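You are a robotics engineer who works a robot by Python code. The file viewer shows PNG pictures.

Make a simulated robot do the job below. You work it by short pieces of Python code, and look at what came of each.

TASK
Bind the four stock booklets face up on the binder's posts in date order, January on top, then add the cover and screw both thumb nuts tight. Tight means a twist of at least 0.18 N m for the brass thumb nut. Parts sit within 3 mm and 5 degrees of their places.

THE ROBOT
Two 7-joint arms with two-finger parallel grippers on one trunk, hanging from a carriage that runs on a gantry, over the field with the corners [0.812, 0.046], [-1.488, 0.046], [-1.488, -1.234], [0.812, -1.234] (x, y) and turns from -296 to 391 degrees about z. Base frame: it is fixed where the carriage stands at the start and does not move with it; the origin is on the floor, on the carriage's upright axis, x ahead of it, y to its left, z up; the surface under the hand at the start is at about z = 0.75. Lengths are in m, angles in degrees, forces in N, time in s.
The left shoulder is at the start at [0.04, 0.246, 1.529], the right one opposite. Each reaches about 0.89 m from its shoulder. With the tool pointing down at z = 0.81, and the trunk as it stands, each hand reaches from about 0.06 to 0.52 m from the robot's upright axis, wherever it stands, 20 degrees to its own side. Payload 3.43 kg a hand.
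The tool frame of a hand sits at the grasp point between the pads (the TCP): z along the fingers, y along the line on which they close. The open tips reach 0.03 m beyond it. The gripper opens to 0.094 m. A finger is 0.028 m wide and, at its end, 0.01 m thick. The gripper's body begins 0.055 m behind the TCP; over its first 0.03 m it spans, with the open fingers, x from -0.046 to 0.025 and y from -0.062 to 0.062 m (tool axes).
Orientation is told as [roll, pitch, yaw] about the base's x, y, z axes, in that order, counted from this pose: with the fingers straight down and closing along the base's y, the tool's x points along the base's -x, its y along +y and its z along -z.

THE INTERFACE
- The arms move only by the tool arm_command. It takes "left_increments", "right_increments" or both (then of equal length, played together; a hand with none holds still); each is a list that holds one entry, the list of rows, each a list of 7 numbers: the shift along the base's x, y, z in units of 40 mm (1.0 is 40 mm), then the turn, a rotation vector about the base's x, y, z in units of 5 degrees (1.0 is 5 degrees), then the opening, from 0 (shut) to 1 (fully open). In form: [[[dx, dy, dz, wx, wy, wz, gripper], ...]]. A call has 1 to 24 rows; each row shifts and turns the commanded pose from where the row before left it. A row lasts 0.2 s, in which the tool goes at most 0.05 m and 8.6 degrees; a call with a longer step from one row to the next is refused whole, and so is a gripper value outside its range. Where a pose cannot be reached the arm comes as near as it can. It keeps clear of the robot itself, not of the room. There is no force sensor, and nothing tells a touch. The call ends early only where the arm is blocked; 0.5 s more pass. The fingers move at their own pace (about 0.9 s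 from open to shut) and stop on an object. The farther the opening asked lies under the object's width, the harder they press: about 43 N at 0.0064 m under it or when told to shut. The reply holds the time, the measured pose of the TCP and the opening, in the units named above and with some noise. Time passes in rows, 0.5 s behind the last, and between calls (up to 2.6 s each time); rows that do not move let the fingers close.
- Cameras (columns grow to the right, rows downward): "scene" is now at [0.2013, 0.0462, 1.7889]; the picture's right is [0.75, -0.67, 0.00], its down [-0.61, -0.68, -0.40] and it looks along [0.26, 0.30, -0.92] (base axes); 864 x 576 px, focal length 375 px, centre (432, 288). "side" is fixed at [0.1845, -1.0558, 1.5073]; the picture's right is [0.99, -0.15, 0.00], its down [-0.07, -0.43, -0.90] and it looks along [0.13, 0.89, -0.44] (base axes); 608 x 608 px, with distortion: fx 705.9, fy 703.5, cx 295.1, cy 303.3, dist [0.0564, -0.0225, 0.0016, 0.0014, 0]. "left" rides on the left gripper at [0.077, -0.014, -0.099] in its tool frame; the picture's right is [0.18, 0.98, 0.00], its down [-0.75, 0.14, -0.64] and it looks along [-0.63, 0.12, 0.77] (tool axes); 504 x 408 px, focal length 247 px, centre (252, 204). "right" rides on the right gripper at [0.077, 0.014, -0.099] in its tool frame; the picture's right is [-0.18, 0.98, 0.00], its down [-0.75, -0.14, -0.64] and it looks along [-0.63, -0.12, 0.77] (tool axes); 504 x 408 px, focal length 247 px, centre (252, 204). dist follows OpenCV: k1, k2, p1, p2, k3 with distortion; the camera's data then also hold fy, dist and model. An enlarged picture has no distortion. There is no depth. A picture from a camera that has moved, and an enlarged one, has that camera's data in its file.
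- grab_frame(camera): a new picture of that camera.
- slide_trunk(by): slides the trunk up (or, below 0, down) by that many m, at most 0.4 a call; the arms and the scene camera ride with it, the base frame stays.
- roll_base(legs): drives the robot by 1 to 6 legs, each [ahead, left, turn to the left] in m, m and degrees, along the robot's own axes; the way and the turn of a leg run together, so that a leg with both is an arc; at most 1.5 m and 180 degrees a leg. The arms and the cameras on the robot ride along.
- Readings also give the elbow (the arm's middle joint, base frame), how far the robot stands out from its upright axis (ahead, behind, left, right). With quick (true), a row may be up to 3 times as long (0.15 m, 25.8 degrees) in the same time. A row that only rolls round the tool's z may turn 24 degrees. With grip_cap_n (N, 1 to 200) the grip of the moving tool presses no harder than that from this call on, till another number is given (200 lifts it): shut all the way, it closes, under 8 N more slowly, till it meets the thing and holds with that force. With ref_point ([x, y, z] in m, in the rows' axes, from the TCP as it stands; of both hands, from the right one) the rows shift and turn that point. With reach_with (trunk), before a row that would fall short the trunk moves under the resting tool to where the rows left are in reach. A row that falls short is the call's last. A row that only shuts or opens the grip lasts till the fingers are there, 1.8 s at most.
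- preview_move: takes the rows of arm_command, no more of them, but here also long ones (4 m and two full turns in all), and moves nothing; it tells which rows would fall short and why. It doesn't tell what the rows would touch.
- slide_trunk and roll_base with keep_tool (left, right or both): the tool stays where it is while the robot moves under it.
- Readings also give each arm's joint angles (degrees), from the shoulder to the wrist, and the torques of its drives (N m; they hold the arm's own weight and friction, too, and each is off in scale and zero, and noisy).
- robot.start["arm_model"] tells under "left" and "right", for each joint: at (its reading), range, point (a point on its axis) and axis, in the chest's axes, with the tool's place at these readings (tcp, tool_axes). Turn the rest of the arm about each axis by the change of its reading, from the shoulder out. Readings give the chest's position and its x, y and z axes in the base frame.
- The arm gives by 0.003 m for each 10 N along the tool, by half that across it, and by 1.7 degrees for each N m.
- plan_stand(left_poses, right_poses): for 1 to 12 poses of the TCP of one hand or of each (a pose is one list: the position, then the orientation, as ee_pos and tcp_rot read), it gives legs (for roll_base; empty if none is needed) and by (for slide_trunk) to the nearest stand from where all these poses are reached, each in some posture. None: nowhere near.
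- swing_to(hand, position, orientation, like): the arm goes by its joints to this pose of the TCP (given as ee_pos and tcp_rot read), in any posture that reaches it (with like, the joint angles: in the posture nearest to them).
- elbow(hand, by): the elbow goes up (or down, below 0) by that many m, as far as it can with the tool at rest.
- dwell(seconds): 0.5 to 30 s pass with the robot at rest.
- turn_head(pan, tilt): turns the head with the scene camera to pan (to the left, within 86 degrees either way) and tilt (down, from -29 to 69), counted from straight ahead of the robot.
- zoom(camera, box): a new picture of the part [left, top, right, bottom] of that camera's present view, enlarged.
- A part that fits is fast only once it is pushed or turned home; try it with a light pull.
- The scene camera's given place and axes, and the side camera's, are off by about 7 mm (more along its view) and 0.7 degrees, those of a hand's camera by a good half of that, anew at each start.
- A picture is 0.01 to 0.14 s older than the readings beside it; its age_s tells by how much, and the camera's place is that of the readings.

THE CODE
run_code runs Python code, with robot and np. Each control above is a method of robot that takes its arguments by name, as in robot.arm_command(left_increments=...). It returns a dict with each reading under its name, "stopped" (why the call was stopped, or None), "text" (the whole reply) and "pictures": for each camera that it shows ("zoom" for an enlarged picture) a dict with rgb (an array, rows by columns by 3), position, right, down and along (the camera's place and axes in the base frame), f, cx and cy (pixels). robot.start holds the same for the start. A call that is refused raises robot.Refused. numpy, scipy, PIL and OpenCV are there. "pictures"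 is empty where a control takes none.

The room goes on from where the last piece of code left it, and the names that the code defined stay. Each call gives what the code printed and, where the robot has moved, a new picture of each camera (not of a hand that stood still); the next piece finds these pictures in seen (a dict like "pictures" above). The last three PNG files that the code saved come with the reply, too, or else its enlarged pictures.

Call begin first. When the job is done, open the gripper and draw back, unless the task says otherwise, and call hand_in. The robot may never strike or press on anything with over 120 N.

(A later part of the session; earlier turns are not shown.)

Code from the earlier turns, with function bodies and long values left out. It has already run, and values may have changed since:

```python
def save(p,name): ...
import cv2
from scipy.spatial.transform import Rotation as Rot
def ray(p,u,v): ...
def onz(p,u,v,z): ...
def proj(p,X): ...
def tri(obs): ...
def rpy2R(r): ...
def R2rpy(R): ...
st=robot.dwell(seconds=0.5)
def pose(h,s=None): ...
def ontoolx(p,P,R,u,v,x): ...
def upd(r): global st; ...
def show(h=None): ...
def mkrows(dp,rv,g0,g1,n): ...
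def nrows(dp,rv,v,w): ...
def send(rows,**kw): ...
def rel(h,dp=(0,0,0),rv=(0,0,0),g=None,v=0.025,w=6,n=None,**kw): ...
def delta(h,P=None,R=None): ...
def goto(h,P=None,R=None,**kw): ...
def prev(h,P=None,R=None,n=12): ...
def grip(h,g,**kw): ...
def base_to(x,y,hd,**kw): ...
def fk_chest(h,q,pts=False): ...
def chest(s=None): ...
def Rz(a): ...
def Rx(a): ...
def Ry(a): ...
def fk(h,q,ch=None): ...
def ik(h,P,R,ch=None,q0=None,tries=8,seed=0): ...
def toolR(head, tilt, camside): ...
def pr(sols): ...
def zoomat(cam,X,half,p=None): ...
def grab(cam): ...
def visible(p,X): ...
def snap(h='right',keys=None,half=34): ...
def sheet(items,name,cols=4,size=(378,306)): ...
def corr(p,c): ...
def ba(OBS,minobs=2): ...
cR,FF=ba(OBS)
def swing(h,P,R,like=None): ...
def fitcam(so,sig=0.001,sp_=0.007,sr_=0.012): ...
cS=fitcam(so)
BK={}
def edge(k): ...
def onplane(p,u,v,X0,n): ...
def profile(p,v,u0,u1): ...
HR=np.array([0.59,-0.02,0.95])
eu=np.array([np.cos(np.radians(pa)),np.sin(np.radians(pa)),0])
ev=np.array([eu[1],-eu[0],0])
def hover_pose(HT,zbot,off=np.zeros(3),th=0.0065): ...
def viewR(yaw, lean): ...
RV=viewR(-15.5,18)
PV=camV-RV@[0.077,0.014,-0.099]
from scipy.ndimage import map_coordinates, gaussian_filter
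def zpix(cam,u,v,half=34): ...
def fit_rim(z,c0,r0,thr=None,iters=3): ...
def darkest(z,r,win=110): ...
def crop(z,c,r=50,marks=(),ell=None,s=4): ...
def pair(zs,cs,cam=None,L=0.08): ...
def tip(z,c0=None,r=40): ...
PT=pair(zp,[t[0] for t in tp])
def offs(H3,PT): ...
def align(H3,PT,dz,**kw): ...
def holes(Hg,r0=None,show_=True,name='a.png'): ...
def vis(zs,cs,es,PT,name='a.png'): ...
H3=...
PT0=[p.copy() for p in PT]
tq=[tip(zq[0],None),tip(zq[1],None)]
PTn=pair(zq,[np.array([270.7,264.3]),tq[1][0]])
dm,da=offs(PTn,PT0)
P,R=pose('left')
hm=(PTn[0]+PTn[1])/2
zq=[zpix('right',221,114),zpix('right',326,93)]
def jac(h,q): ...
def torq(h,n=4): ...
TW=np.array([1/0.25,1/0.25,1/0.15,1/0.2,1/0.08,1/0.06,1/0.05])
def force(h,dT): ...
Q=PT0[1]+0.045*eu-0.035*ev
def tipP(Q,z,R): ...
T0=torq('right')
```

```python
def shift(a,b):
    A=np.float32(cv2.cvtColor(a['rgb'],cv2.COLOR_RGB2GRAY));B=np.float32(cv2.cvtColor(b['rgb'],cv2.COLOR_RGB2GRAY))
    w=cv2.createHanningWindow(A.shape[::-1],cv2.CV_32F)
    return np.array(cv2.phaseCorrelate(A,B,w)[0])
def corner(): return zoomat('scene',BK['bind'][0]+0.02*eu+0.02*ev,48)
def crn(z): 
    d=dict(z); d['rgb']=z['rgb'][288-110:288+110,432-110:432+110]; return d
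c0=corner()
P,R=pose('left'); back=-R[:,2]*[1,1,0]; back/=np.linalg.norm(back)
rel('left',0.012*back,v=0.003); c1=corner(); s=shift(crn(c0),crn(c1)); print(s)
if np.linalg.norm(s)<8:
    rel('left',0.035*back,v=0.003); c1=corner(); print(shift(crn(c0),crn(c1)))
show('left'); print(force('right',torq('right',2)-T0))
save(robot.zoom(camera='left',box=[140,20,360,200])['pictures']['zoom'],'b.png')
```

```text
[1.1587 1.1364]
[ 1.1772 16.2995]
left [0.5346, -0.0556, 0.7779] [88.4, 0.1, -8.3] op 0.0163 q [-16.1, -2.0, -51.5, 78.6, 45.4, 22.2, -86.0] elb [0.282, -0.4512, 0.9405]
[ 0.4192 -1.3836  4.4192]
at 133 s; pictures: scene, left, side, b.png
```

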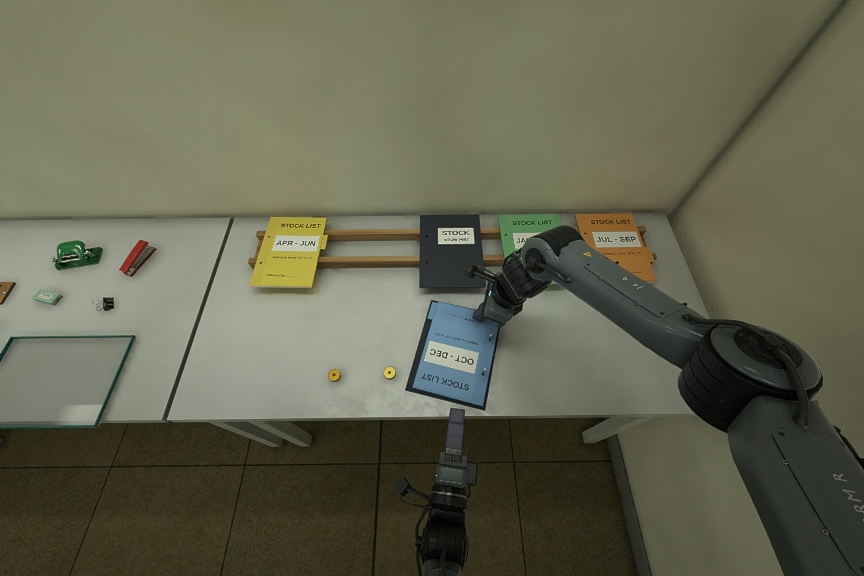

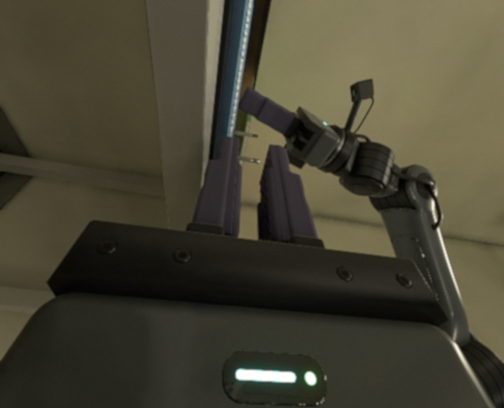

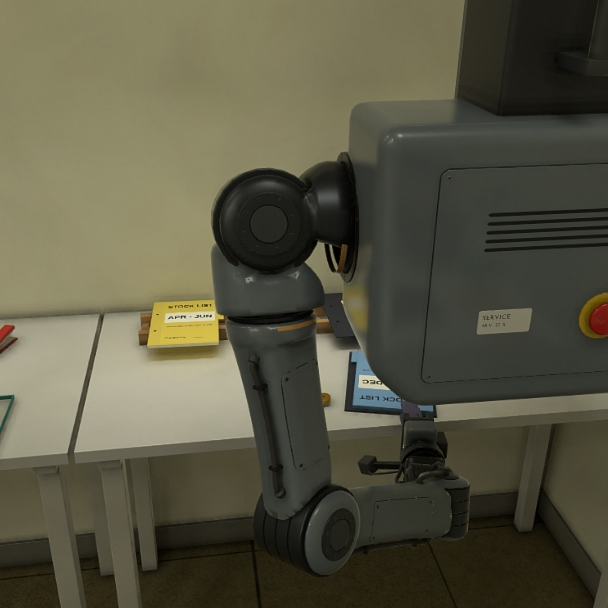

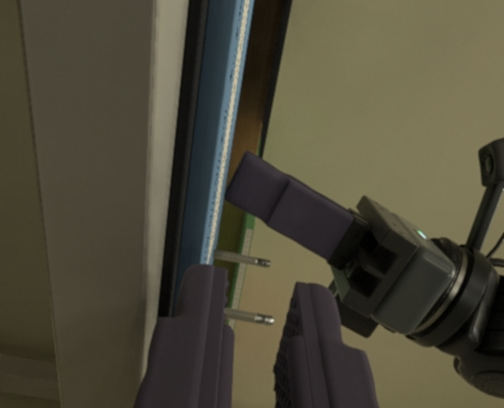

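```python
rel('right',[0,0,0.05],v=0.015); goto('right',PV,RV,g=1.0)
def posts(guess):
    p=corr(grab('right'),cR); zs=[zpix('right',*proj(p,t)) for t in guess]; return zs
def tip2(z):
    # centre of the flat tip: brightest small, low-saturation disc near the middle
    im=z['rgb'].astype(float); g=im.mean(2); s=gaussian_filter(g,6)-gaussian_filter(g,16)
    m=np.full_like(s,-1e9); m[124:284,172:332]=s[124:284,172:332]; v,u=np.unravel_index(np.argmax(m),m.shape)
    return tip(z,(u,v))
zq=posts(PT0); tq=[tip2(z) for z in zq]; print(tq); PT=pair(zq,[t[0] for t in tq]); print(PT,offs(PT,PT0))
save(robot.zoom(camera='right',box=[120,0,420,180])['pictures']['zoom'],'a.png')
def ready():
    c,C=chest()
    P,R=pose('left')
    if P[2]<0.9: rel('left',[0,0,0.93-P[2]])
    goto('left',(c+C@[0.45,0.22,0])*[1,1,0]+[0,0,0.95],toolR(90,0,1),g=0.03/0.094)
    P,R=pose('right')
    goto('right',[0.68,0.07,0.96],toolR(140,45,-1),g=0.028/0.094); show('right')
    goto('right',(c+C@[0.48,-0.20,0])*[1,1,0]+[0,0,0.95],toolR(90,0,-1)); show()
ready()
sp=corr(grab('scene'),cS)
print('wall foot',onz(sp,640,520,0.0),onz(sp,618,432,0.0),'wall corner',onplane(sp,760,105,[0,0.51,0],np.array([0,1,0])))
```

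```text
[(array([254.0909, 206.7052]), np.float64(22.764193258431348)), (array([258.5853, 200.8126]), np.float64(24.592453796829673))]
[array([0.5974, 0.0529, 0.7936]), array([0.618 , 0.1301, 0.7936])] (array([-0.0003, -0.0005, -0.0014]), np.float64(-0.40691979983914134))
right [0.6781, 0.0701, 0.9606] [-45.1, 0.1, -130.1] op 0.0278 q [44.1, 63.3, -57.4, 118.2, -43.4, -14.3, -16.1] elb [1.0292, -0.2493, 1.155]
left [0.2764, 0.0315, 0.9487] [89.6, -0.1, -0.4] op 0.0293 q [-18.7, 31.1, -33.5, 122.1, 41.6, -8.4, -79.0] elb [0.0866, -0.4473, 0.9785]
right [0.6942, 0.0594, 0.9491] [-89.8, 0.0, -180.0] op 0.0278 q [8.9, 42.6, -66.1, 115.4, 64.8, -18.4, -70.1] elb [0.9434, -0.3293, 1.0069]
base [0.4948, -0.4194, 89.4] chest [0.4915, -0.419, 1.2699] t 148.6
wall foot [ 1.2027 -0.2376 -0.    ] [1.2021 0.0517 0.    ] wall corner [1.1641 0.51   1.0607]
at 149 s; pictures: scene, right, left, side, a.png
```

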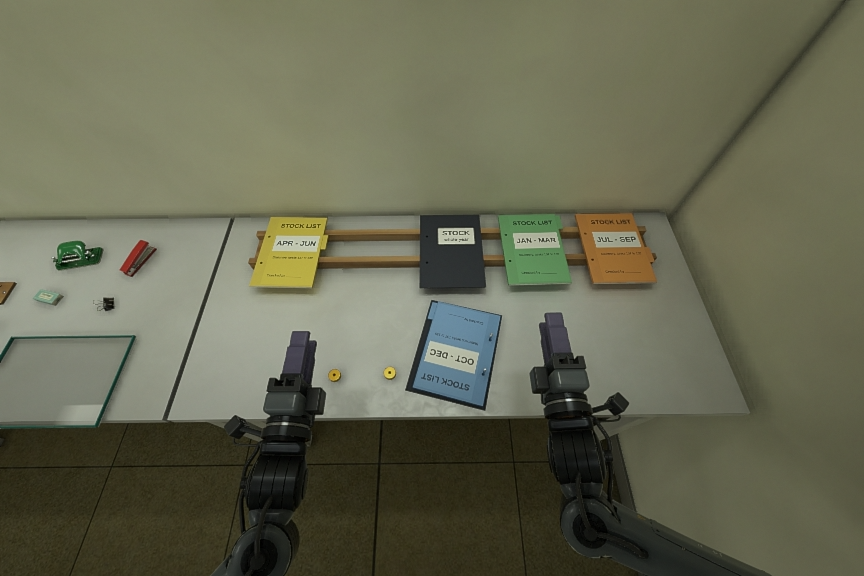

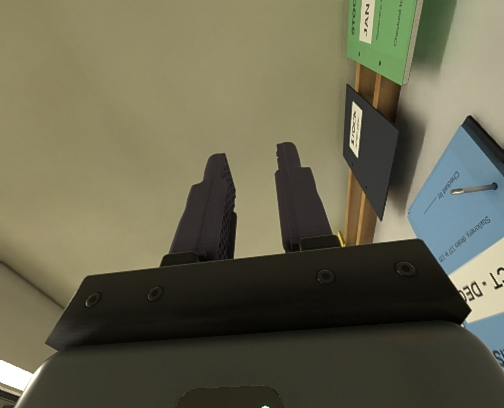

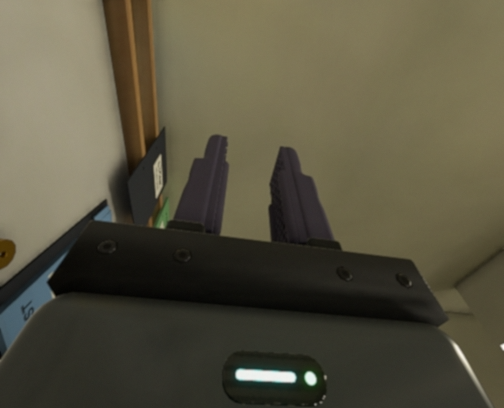

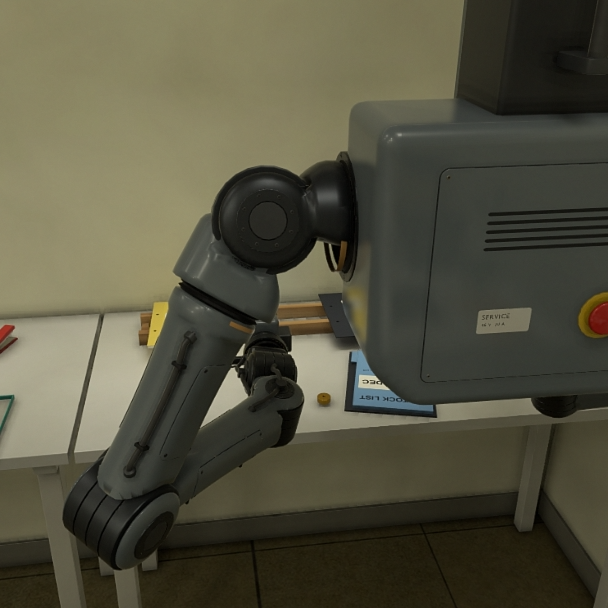

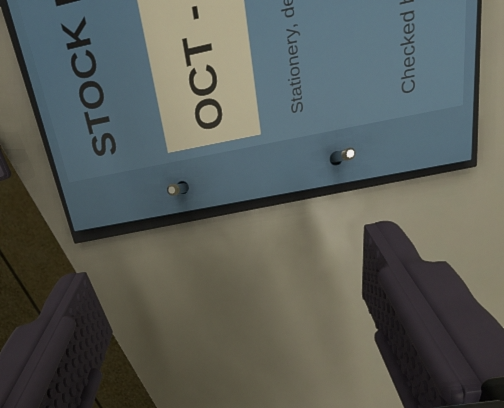

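```python
upd(robot.elbow(hand='right',by=-0.05)); show('right')
base_to(0.66,-0.29,90); show()
def approach(k,tilt=16):
    m,ang,u=edge(k)
    P=m-0.05*u; P[2]=0.815
    goto('right',P,toolR(ang,tilt,-1),g=0.028/0.094); show('right')
    P=m-0.045*u; P[2]=0.7865
    goto('right',P,toolR(ang,tilt,-1),v=0.012); show('right')
    # overlay the expected front edge
    z=robot.zoom(camera='right',box=[140,0,360,180])['pictures']['zoom']; q=corr(z,cR); im=z['rgb'].copy()
    for zz in (0.7843,0.7778):
        a=BK[k][0].copy();b=BK[k][1].copy();a[2]=b[2]=zz
        for t in np.linspace(0,1,12): cv2.circle(im,tuple(int(x) for x in proj(q,a+(b-a)*t)),2,(255,0,0),-1)
    save(im,'a.png')
approach('o')
```

```text
right [0.6948, 0.0611, 0.9503] [-89.8, 0.0, -179.9] op 0.0278 q [-14.8, 24.5, -31.4, 118.1, 36.6, -9.2, -81.7] elb [0.8661, -0.4342, 0.9571]
left [0.4503, 0.1628, 0.9503] [89.6, -0.2, -0.2] op 0.0293 q [-18.6, 31.1, -33.5, 122.0, 41.7, -8.4, -79.1] elb [0.2585, -0.3163, 0.9781]
right [0.8679, 0.1924, 0.9493] [-89.9, 0.2, -179.8] op 0.0278 q [-14.8, 24.6, -31.4, 118.0, 36.6, -9.2, -81.5] elb [1.0343, -0.3077, 0.9588]
base [0.6674, -0.2903, 89.9] chest [0.6659, -0.2874, 1.2697] t 151.6
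right [0.94, 0.2047, 0.8141] [-74.1, -0.2, 179.7] op 0.0278 q [-13.6, 29.8, -26.0, 101.6, 25.6, -12.5, -65.0] elb [1.0647, -0.2953, 0.9729]
right [0.9436, 0.2129, 0.7879] [-74.0, -0.1, -179.8] op 0.0278 q [-11.4, 28.4, -26.7, 95.2, 24.4, -8.6, -63.6] elb [1.0605, -0.2836, 0.9654]
at 155 s; pictures: scene, right, left, side, a.png
```

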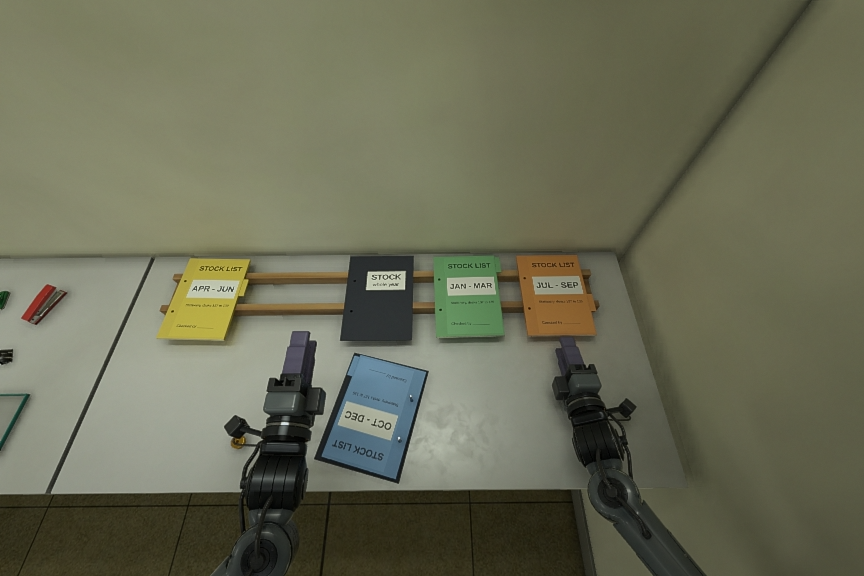

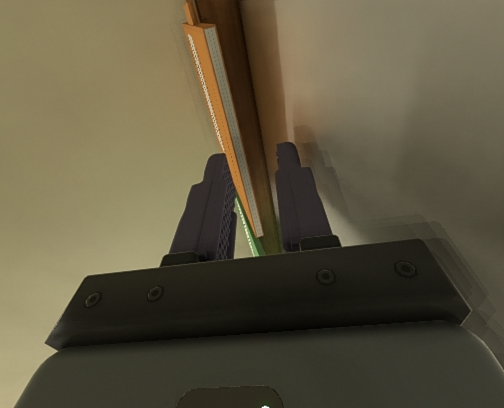

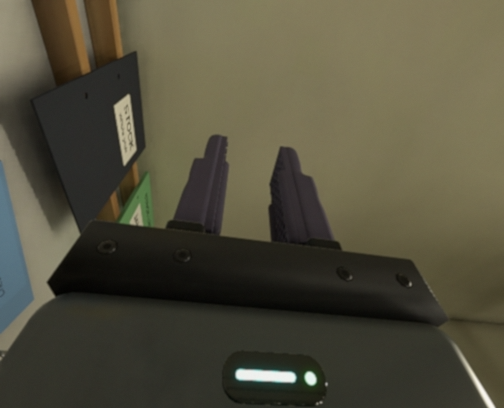

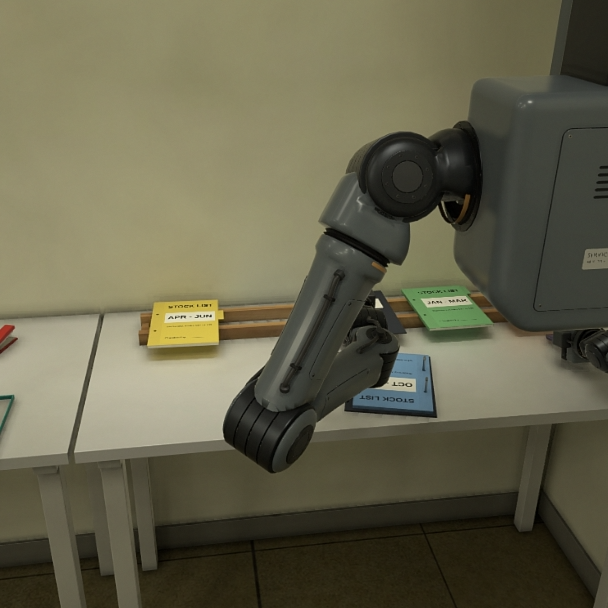

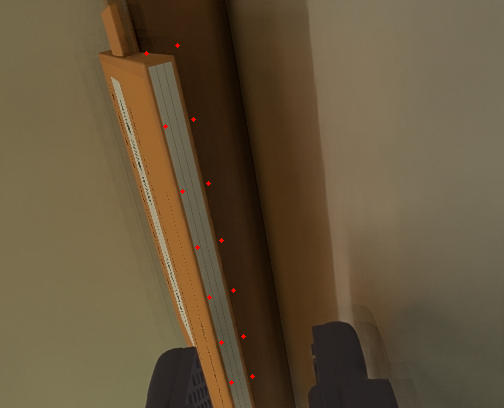

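```python
def pick(k,dz=0.0):
    m,ang,u=edge(k)
    rel('right',0.043*u+[0,0,dz],v=0.010); show('right')
    z1=robot.zoom(camera='right',box=[170,70,330,200])['pictures']['zoom']
    P=m+0.001*u; P[2]=0.807
    goto('right',P,toolR(ang,8,-1),v=0.005)
    grip('right',0.012/0.094); grip('right',0.0,grip_cap_n=40); show('right')
    assert 0.002<st['right_opening']<0.009
    rel('right',[0,-0.015,0.05],v=0.012); show('right')
    z2=robot.zoom(camera='right',box=[170,70,330,200])['pictures']['zoom']
    sheet([('in',z1),('up',z2)],'a.png',cols=2,size=(504,408))
pick('o',0.0005)
```

```text
right [0.9443, 0.2589, 0.7866] [-73.9, -0.1, -179.9] op 0.0278 q [-4.3, 26.3, -26.8, 88.8, 21.2, -9.2, -62.7] elb [1.0459, -0.2441, 0.9607]
right [0.9429, 0.2563, 0.8086] [-81.9, 0.0, 179.8] op 0.0062 q [-5.3, 25.2, -27.1, 88.8, 26.0, -1.4, -64.2] elb [1.043, -0.2529, 0.9551]
right [0.9424, 0.2424, 0.8569] [-82.1, -0.2, -179.8] op 0.0062 q [-9.2, 29.3, -25.6, 100.5, 26.2, -8.1, -65.4] elb [1.0639, -0.2703, 0.9706]
at 161 s; pictures: scene, right, side, a.png
```

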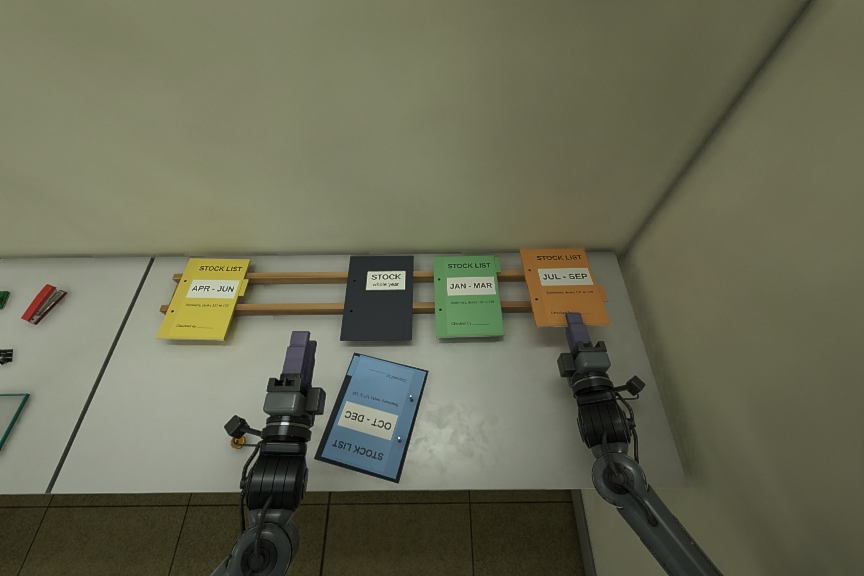

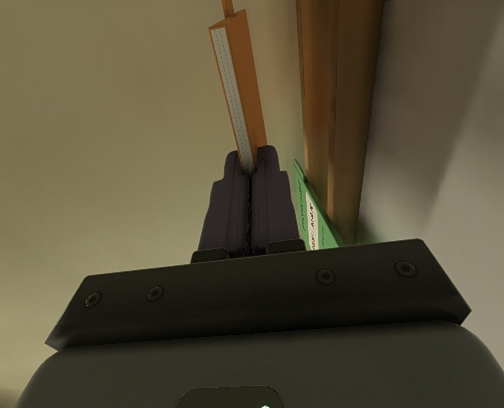

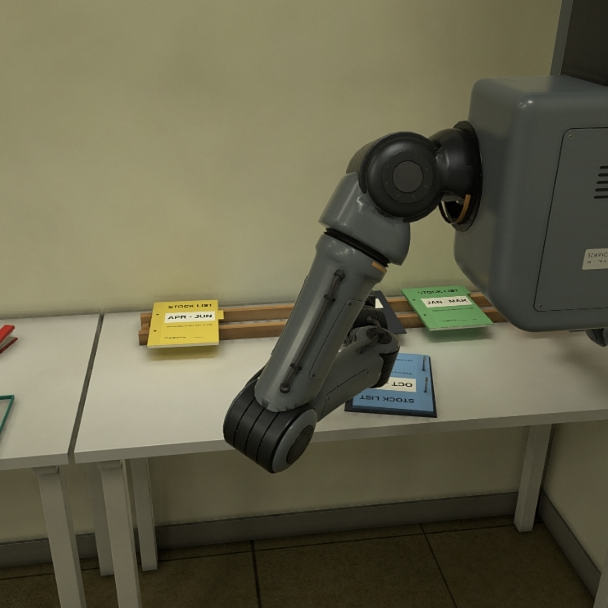

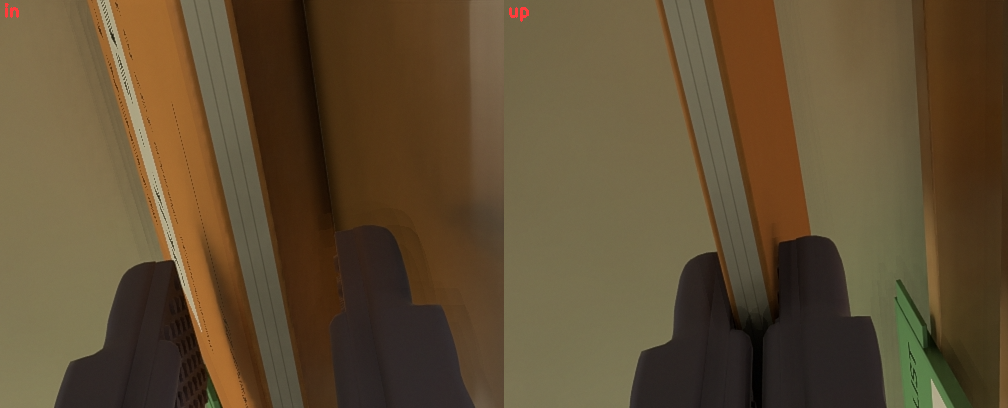

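```python
def to_handover():
    c,C=chest()
    goto('right',(c+C@[0.48,-0.20,0])*[1,1,0]+[0,0,0.95],toolR(90,0,-1),v=0.02)
    base_to(0.49,-0.42,90); show()
    goto('left',[0.30,-0.044,0.95],toolR(0,0,1),g=0.03/0.094)
    goto('right',[0.64,0.02,0.95],toolR(135,0,-1),w=5)
    goto('right',HR,toolR(180,0,-1),w=5); show()
    zs=zoomat('scene',[0.45,-0.02,0.95],90); save(zs,'a.png')
    save(robot.zoom(camera='left',box=[140,20,360,200])['pictures']['zoom'],'b.png')
    return zs
zs=to_handover()
```

```text
left [0.2734, 0.0277, 0.9495] [89.5, 0.0, -0.1] op 0.0293 q [-18.7, 31.1, -33.5, 122.0, 41.6, -8.4, -79.0] elb [0.0853, -0.4497, 0.9796]
right [0.6906, 0.0575, 0.9526] [-89.8, 0.0, 180.0] op 0.0062 q [-14.8, 24.0, -31.8, 118.6, 37.4, -9.5, -82.7] elb [0.8612, -0.4361, 0.9601]
base [0.4918, -0.4219, 89.9] chest [0.493, -0.421, 1.2693] t 164.4
left [0.3033, -0.0432, 0.9501] [90.3, 0.0, -89.8] op 0.0293 q [16.5, 64.2, -46.6, 101.9, -30.7, 54.7, -59.1] elb [-0.047, -0.3139, 1.1147]
right [0.5882, -0.0212, 0.9492] [-90.0, -0.1, -89.7] op 0.0062 q [21.2, 51.5, -47.9, 101.8, -34.4, 42.2, -58.2] elb [0.9895, -0.2774, 1.0618]
base [0.4915, -0.4221, 89.9] chest [0.493, -0.4209, 1.2694] t 172.7
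at 173 s; pictures: scene, right, left, side, a.png, b.png
```

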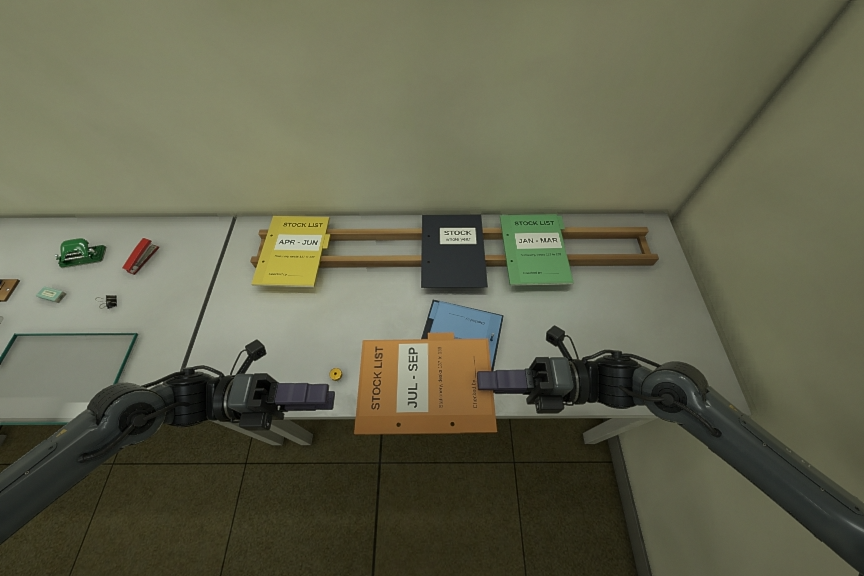

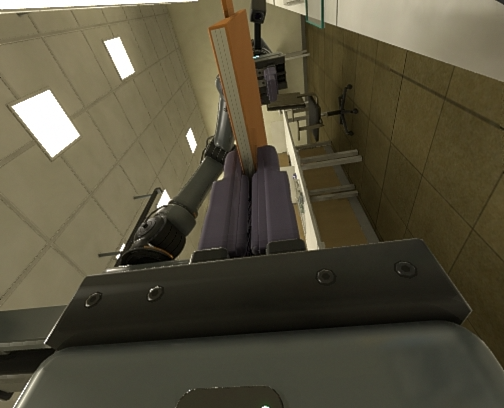

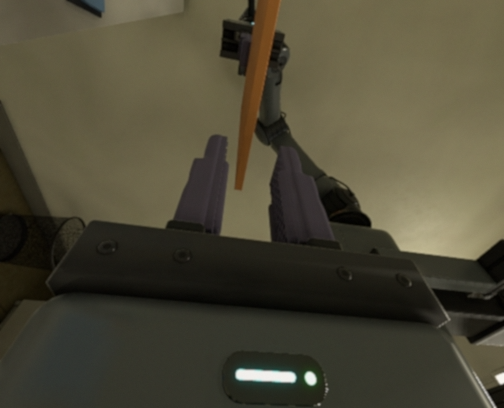

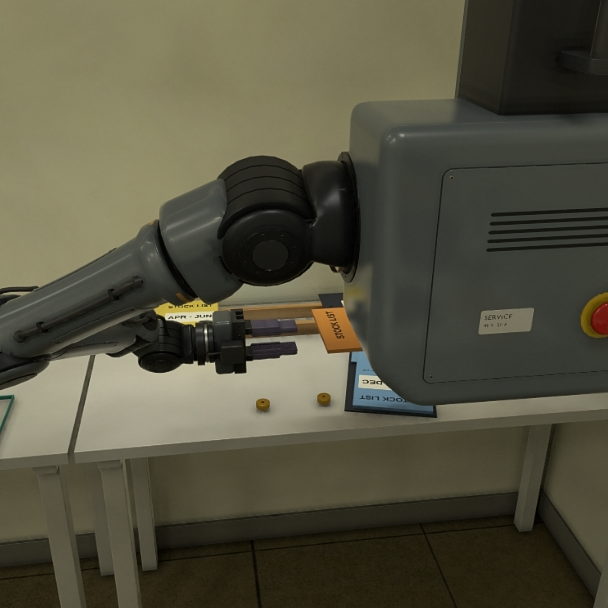

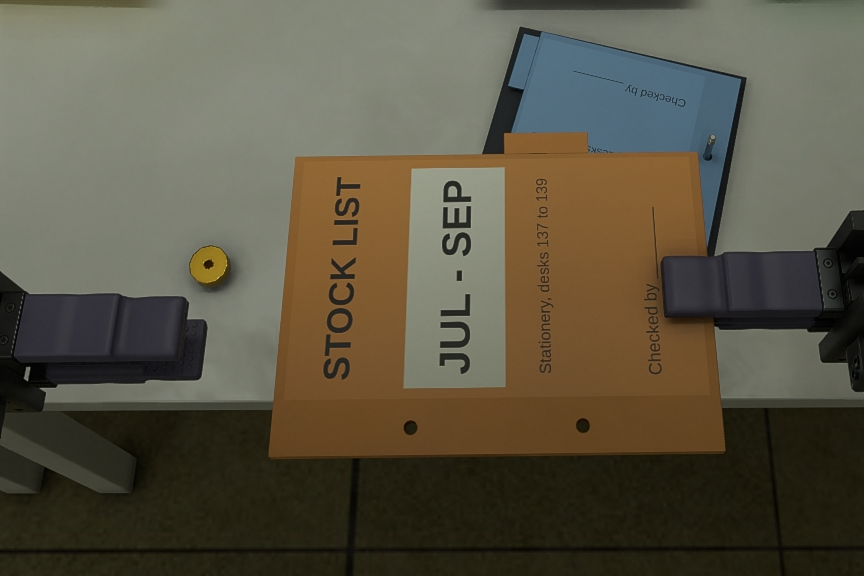

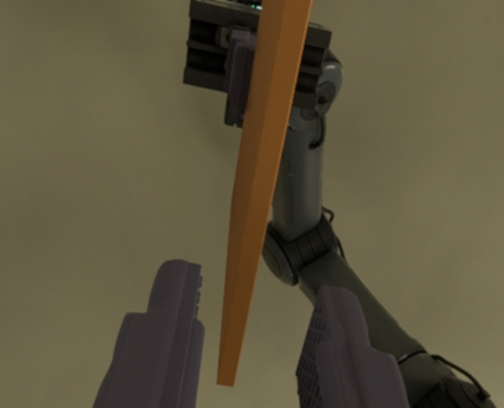

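```python
def handover(zs,corner_px,tip_px,dz=0.0,depth=0.022,side=0.050,th=0.0065):
    q=corr(zs,cS); zt=st['right_ee_pos'][2]+th/2
    A=onz(q,*corner_px,zt); Tp=onz(q,*tip_px,st['left_ee_pos'][2]+0.024); print('corner',A,'tip',Tp)
    dp=np.array([A[0]+depth-Tp[0],A[1]+side-Tp[1]+0.001,dz]); print(dp)
    rel('left',dp,v=0.012)
    z1=robot.zoom(camera='left',box=[190,90,314,190])['pictures']['zoom']
    grip('left',0.012/0.094); grip('left',0.0,grip_cap_n=40); show('left')
    assert 0.0015<st['left_opening']<0.009
    grip('right',0.03/0.094); rel('right',[0.05,0,0],v=0.012)
    zs=zoomat('scene',[0.47,-0.02,0.95],80); q=corr(zs,cS); P,R=pose('left')
    return zs,z1
def find_holes_scene(zs,guess,zt):
    q=corr(zs,cS); out=[]; g=zs['rgb'].astype(float).mean(2); s=gaussian_filter(g,4)-gaussian_filter(g,10)
    for X in guess:
        u,v=proj(q,X).astype(int); w=s[v-22:v+23,u-22:u+23]; j,i=np.unravel_index(np.argmin(w),w.shape)
        out.append(onz(q,u-22+i+.5,v-22+j+.5,zt))
    return out
def to_hover(HT,th=0.0065):
    goto('right',[0.68,0.06,0.97],toolR(160,35,-1)); show('right')
    Ph,Rh=hover_pose(HT,0.812,-0.025*ev,th)
    goto('left',[0.42,-0.02,0.90],Rh,w=5)
    goto('left',Ph,Rh,v=0.02); show('left')
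    goto('right',PV+[0,0,0.05],RV); goto('right',PV,RV,g=1.0); show('right')
def measure(HT,name='a.png'):
    global PT,H3
    zq=posts(PT0); tq=[tip2(z) for z in zq]; print(tq); PT=pair(zq,[t[0] for t in tq]); print('posts',PT,offs(PT,PT0))
    P,R=pose('left'); H3,zs_,cs_,es_=holes([P+R@h for h in HT]); print('holes',H3,offs(H3,PT))
    sheet([('p',crop(z,t[0],marks=[(t[0],(255,0,0))])) for z,t in zip(zq,tq)]+[('h',crop(z,c,marks=[(c,(255,0,0))],ell=e)) for z,c,e in zip(zs_,cs_,es_)],name,size=(300,300))
zs,z1=handover(zs,(269,457),(187,328),dz=-0.0008)
P,R=pose('left')
hs=find_holes_scene(zs,[P+R@[-0.038,0.003,0.073],P+R@[-0.038,0.003,0.153]],P[2]+0.003); HT=[R.T@(h-P) for h in hs]; print(HT)
assert abs(np.linalg.norm(HT[0]-HT[1])-0.08)<0.002
to_hover(HT); measure(HT)
```

```text
corner [ 0.3721 -0.0955  0.9524] tip [ 0.3324 -0.0416  0.9741]
[ 0.0616 -0.0028 -0.0008]
left [0.3626, -0.0483, 0.9493] [90.3, 0.0, -89.8] op 0.0064 q [17.0, 58.5, -47.8, 105.6, -29.9, 46.0, -57.9] elb [-0.0308, -0.3044, 1.0869]
[array([-0.0344,  0.0031,  0.0746]), array([-0.0345,  0.0033,  0.1551])]
right [0.6775, 0.0589, 0.9691] [-54.9, 0.2, -110.1] op 0.0303 q [32.7, 62.0, -43.2, 110.8, -46.9, 8.4, -38.0] elb [1.027, -0.2636, 1.1294]
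left [0.5186, -0.0028, 0.8169] [90.2, 0.0, -15.3] op 0.0064 q [-11.3, 4.6, -49.0, 87.0, 34.8, 14.9, -86.7] elb [0.2445, -0.4268, 0.9339]
right [0.6432, 0.0656, 0.8754] [-0.4, 18.3, -15.9] op 0.0937 q [65.1, 42.5, -79.9, 97.5, -68.0, -11.1, -116.1] elb [0.9443, -0.1325, 1.1605]
[(array([255.5881, 206.4417]), np.float64(22.65205369339104)), (array([257.9935, 200.3275]), np.float64(24.22732816723524))]
posts [array([0.5974, 0.0529, 0.7931]), array([0.618 , 0.1302, 0.7931])] (array([-0.0003, -0.0005, -0.001 ]), np.float64(-0.47216189219579424))
holes [array([0.5743, 0.0622, 0.8191]), array([0.5954, 0.1394, 0.8191])] (array([ 0.0229, -0.0093, -0.0259]), np.float64(0.3856233141882666))
at 191 s; pictures: scene, right, left, side, a.png
```

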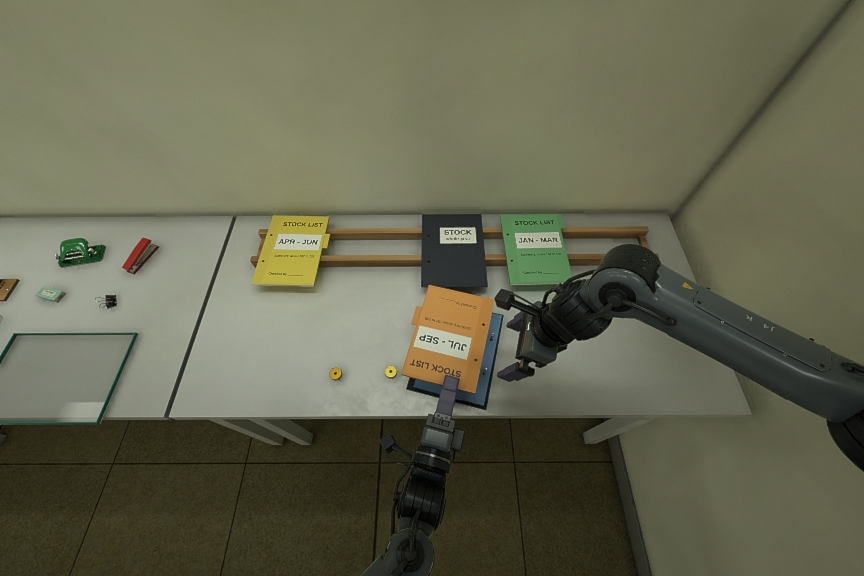

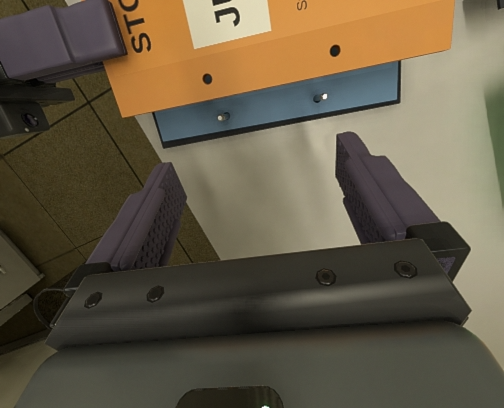

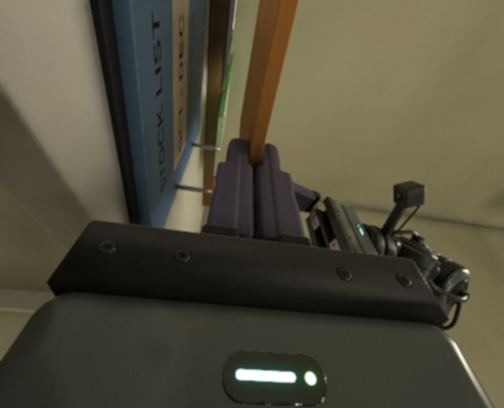

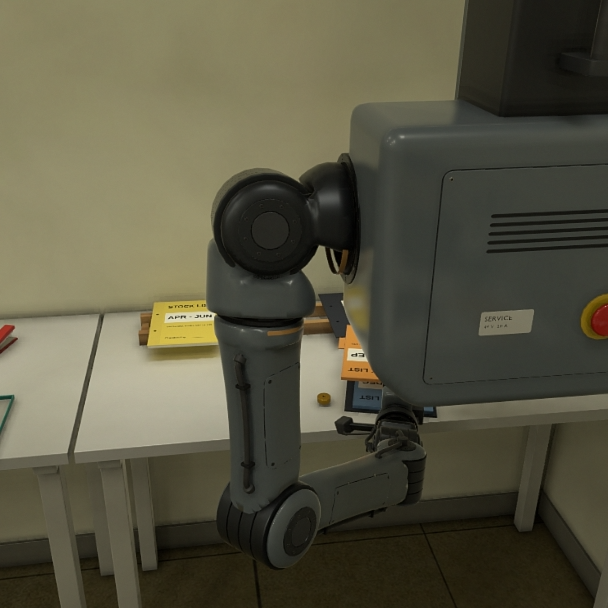

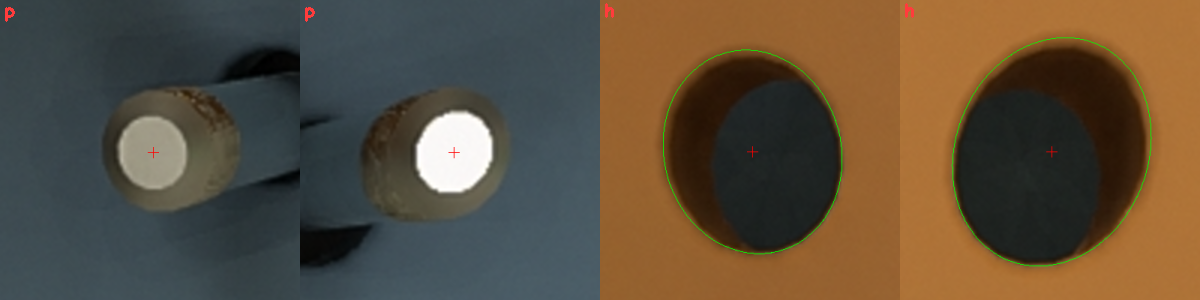

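```python
def thread(th=0.0065,down=0.0075):
    global H3
    gap=H3[0][2]-th-PT[0][2]
    align(H3,PT,-(gap-0.004),v=0.006)
    for it in range(6):
        H3,zs_,cs_,es_=holes([t+[0,0,th+0.0035] for t in PT],show_='center'); dm,da=offs(H3,PT); print(dm*1000,da)
        if np.linalg.norm(dm[:2])<0.00085 and abs(da)<0.65: break
        if abs(da)>=0.65: align(H3,PT,0,n=2)
        else: rel('left',[dm[0]*0.6,dm[1]*0.6,0],n=1)
    else:
        vis(zs_,cs_,es_,PT); print('not aligned'); return False
    gap=H3[0][2]-th-PT[0][2]
    rel('left',[0,0,-(gap+0.0045)],n=6); show('left')
    H3,zs_,cs_,es_=holes([t+[0,0,th-0.0045] for t in PT],show_='center'); print(H3,offs(H3,PT)); vis(zs_,cs_,es_,PT)
    return True
thread()
```

```text
move [ 23.5603  -9.701  -15.4089] turn 0.3856233141882666
[ -0.987    2.1446 -10.8987] 0.31503284917049823
[-0.3823  1.7782 -9.2802] 0.3262057106264716
[ 0.8354  0.999  -8.5373] 0.32802529462457075
[ 0.8726 -0.0174 -8.9459] 0.3186006961684766
[-0.4251  0.2163 -8.4569] 0.336167296494705
left [0.542, -0.0109, 0.7926] [90.2, 0.0, -15.3] op 0.0064 q [-10.7, 0.6, -49.6, 79.7, 35.7, 19.2, -86.2] elb [0.2659, -0.4212, 0.9332]
[array([0.5969, 0.0529, 0.7943]), array([0.6179, 0.1301, 0.7943])] (array([ 0.0003,  0.0001, -0.0011]), np.float64(0.3400242163847096))
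at 197 s; pictures: scene, left, side, a.png
```

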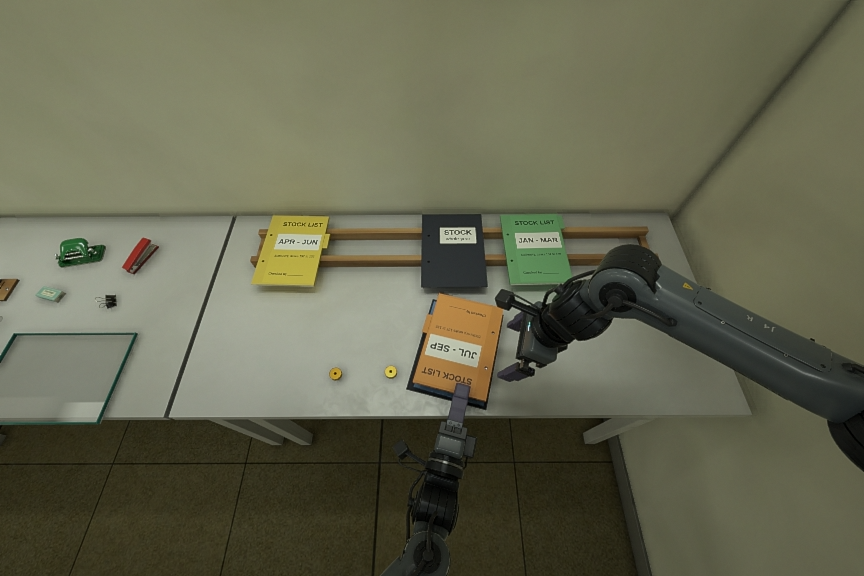

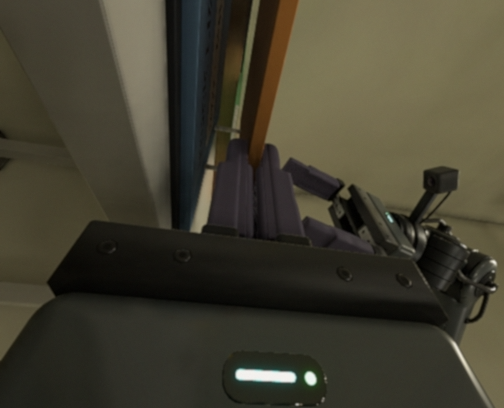

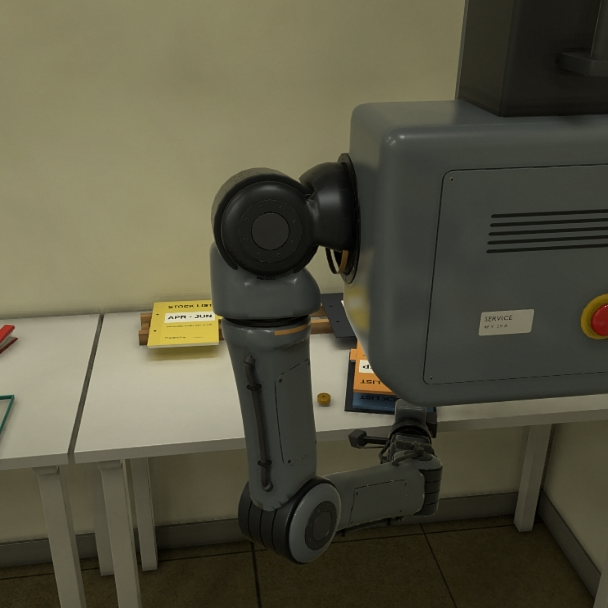

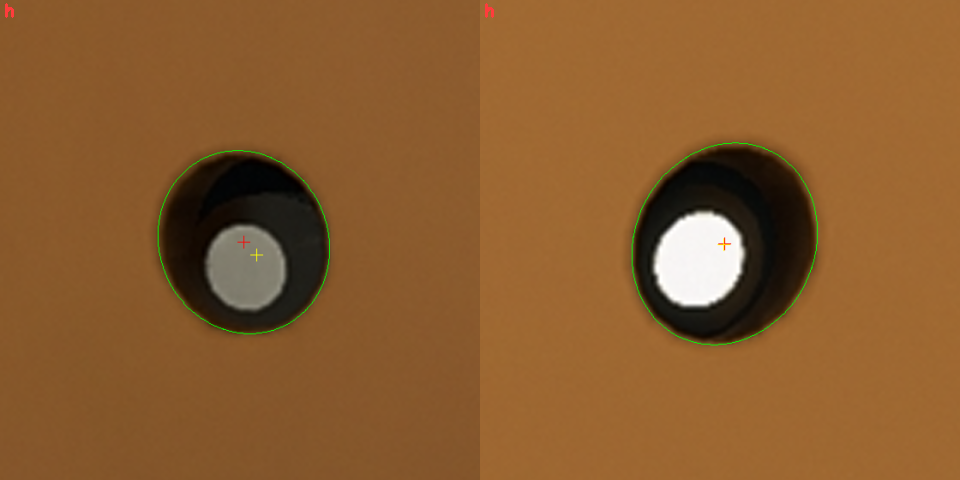

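```python
def press(h,P,R,fmax=5,step=0.0015,nmax=12):
    goto(h,P+[0,0,0.05],R,g=0.0); goto(h,P+[0,0,0.002],R,v=0.012)
    rel(h,[0,0,-0.002],n=2); T0=torq(h)
    for i in range(nmax):
        rel(h,[0,0,-step],n=1); f=force(h,torq(h,2)-T0); print(st[h+'_ee_pos'],f.round(1))
        if f[2]>fmax: return T0
    print('no contact'); return None
def release(n,th=0.0065):
    rel('left',[0,0,0.003],g=(th+0.0095)/0.094,n=4); rel('left',n=3); show('left')
    Q=PT[1]+0.045*eu-0.035*ev
    T0=press('right',tipP(Q,0.770+0.0065*n+(th-0.0065),RV),RV)
    assert T0 is not None
    c0=corner()
    P,R=pose('left'); back=-R[:,2]*[1,1,0]; back/=np.linalg.norm(back)
    rel('left',0.010*back,v=0.003); c1=corner(); s=shift(crn(c0),crn(c1)); print(s)
    assert np.linalg.norm(s)<8
    rel('left',0.035*back,v=0.003); show('left')
    save(robot.zoom(camera='left',box=[140,20,360,200])['pictures']['zoom'],'b.png')
    rel('right',[0,0,0.05],v=0.015); goto('right',PV,RV,g=1.0)
    zq=posts(PT0); tq=[tip2(z) for z in zq]; print(tq); PTn=pair(zq,[t[0] for t in tq]); print(PTn,offs(PTn,PT0))
    save(robot.zoom(camera='right',box=[120,0,420,180])['pictures']['zoom'],'a.png')
rel('left',[0,0,-0.005],n=4); rel('left',[0,0,-0.007],-2.5*ev,n=8); show('left')
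release(1)
```

```text
left [0.5419, -0.0123, 0.7823] [87.8, -0.2, -15.0] op 0.0064 q [-10.9, 0.1, -49.2, 78.9, 35.5, 17.5, -86.1] elb [0.2711, -0.4253, 0.9347]
left [0.5406, -0.0111, 0.7843] [88.1, -0.2, -15.0] op 0.0158 q [-11.0, 0.5, -49.3, 79.7, 35.6, 17.2, -86.3] elb [0.2683, -0.4243, 0.9332]
[0.6031, 0.1799, 0.8074] [ 0.1 -0.3 -0.4]
[0.6059, 0.1785, 0.8041] [-0.1 -0.1  0.2]
[0.6041, 0.1795, 0.8033] [ 0.1 -0.2  0.4]
[0.6055, 0.1794, 0.8025] [-0.2  0.6  1.5]
[0.6055, 0.1795, 0.8024] [ 0.6 -1.4  5.9]
[1.3236 1.0669]
left [0.531, -0.054, 0.7858] [88.1, -0.2, -15.1] op 0.0159 q [-16.2, 3.5, -51.2, 84.3, 37.6, 19.1, -87.2] elb [0.2511, -0.4568, 0.9344]
[(array([251.3596, 201.633 ]), np.float64(22.736210219877808)), (array([255.9254, 195.4435]), np.float64(24.436639426909572))]
[array([0.5967, 0.0528, 0.7935]), array([0.6173, 0.1301, 0.7935])] (array([ 0.0004, -0.0004, -0.0013]), np.float64(-0.4382038657052726))
at 218 s; pictures: scene, left, side, b.png, a.png
```

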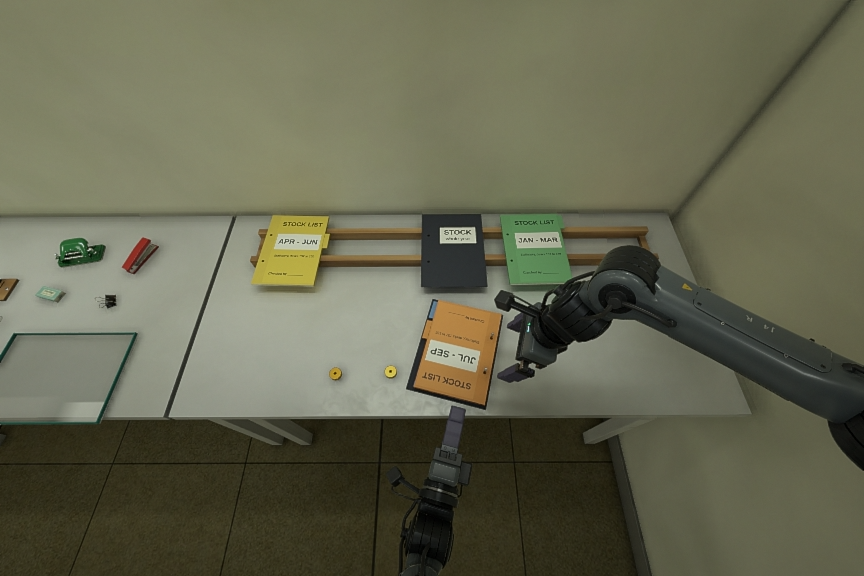

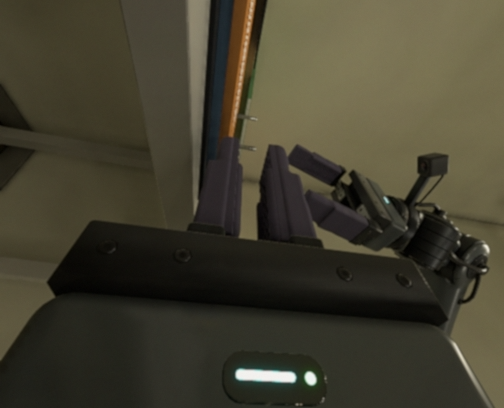

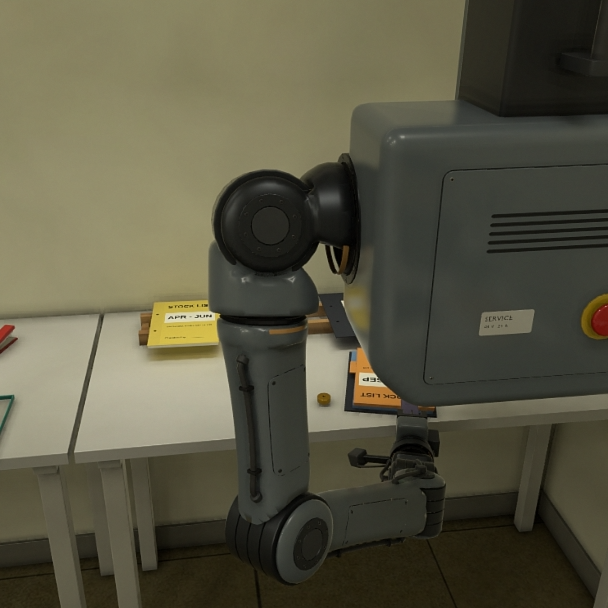

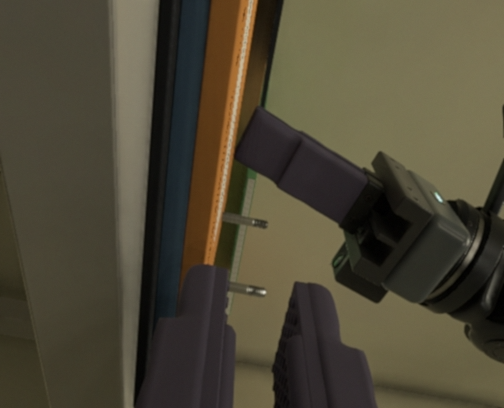

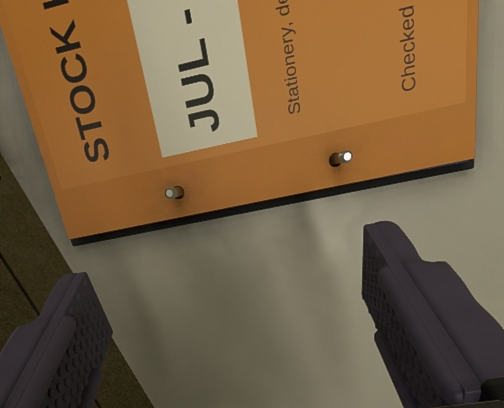

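```python
ready(); upd(robot.elbow(hand='right',by=-0.03))
base_to(-0.05,-0.29,90); show()
approach('y')
```

```text
right [0.6792, 0.068, 0.9592] [-44.8, 0.3, -129.9] op 0.0278 q [42.0, 63.1, -55.0, 118.2, -44.3, -14.7, -16.8] elb [1.0317, -0.2477, 1.1491]
left [0.2679, 0.0279, 0.9512] [89.8, 0.1, 0.3] op 0.0297 q [-20.6, 29.7, -30.2, 122.7, 39.0, -7.8, -79.6] elb [0.0936, -0.4626, 0.975]
right [0.6912, 0.0609, 0.9494] [-90.2, 0.1, -179.7] op 0.0278 q [6.2, 41.2, -62.5, 115.5, 62.7, -17.1, -71.3] elb [0.9419, -0.3355, 0.9984]
base [0.4914, -0.4221, 89.9] chest [0.4933, -0.4207, 1.2686] t 230.9
left [-0.2897, 0.1566, 0.952] [89.8, 0.2, 0.6] op 0.0297 q [-20.6, 29.7, -30.2, 122.6, 39.0, -7.8, -79.6] elb [-0.4607, -0.3354, 0.9777]
right [0.1337, 0.1918, 0.9488] [-90.0, 0.1, -179.4] op 0.0278 q [-7.3, 32.7, -43.3, 116.9, 48.2, -12.0, -77.0] elb [0.3518, -0.2669, 0.9728]
base [-0.0625, -0.2927, 90.0] chest [-0.0621, -0.2907, 1.27] t 235.5
right [0.1378, 0.2103, 0.8161] [-74.2, 0.0, 177.9] op 0.0278 q [-4.6, 26.2, -42.6, 98.9, 41.2, -17.9, -69.0] elb [0.3142, -0.2525, 0.9586]
right [0.1345, 0.2157, 0.7879] [-74.2, 0.0, 177.9] op 0.0278 q [-3.5, 24.1, -43.0, 92.7, 40.5, -14.2, -66.9] elb [0.3022, -0.2471, 0.9506]
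at 238 s; pictures: scene, right, left, side, a.png
```

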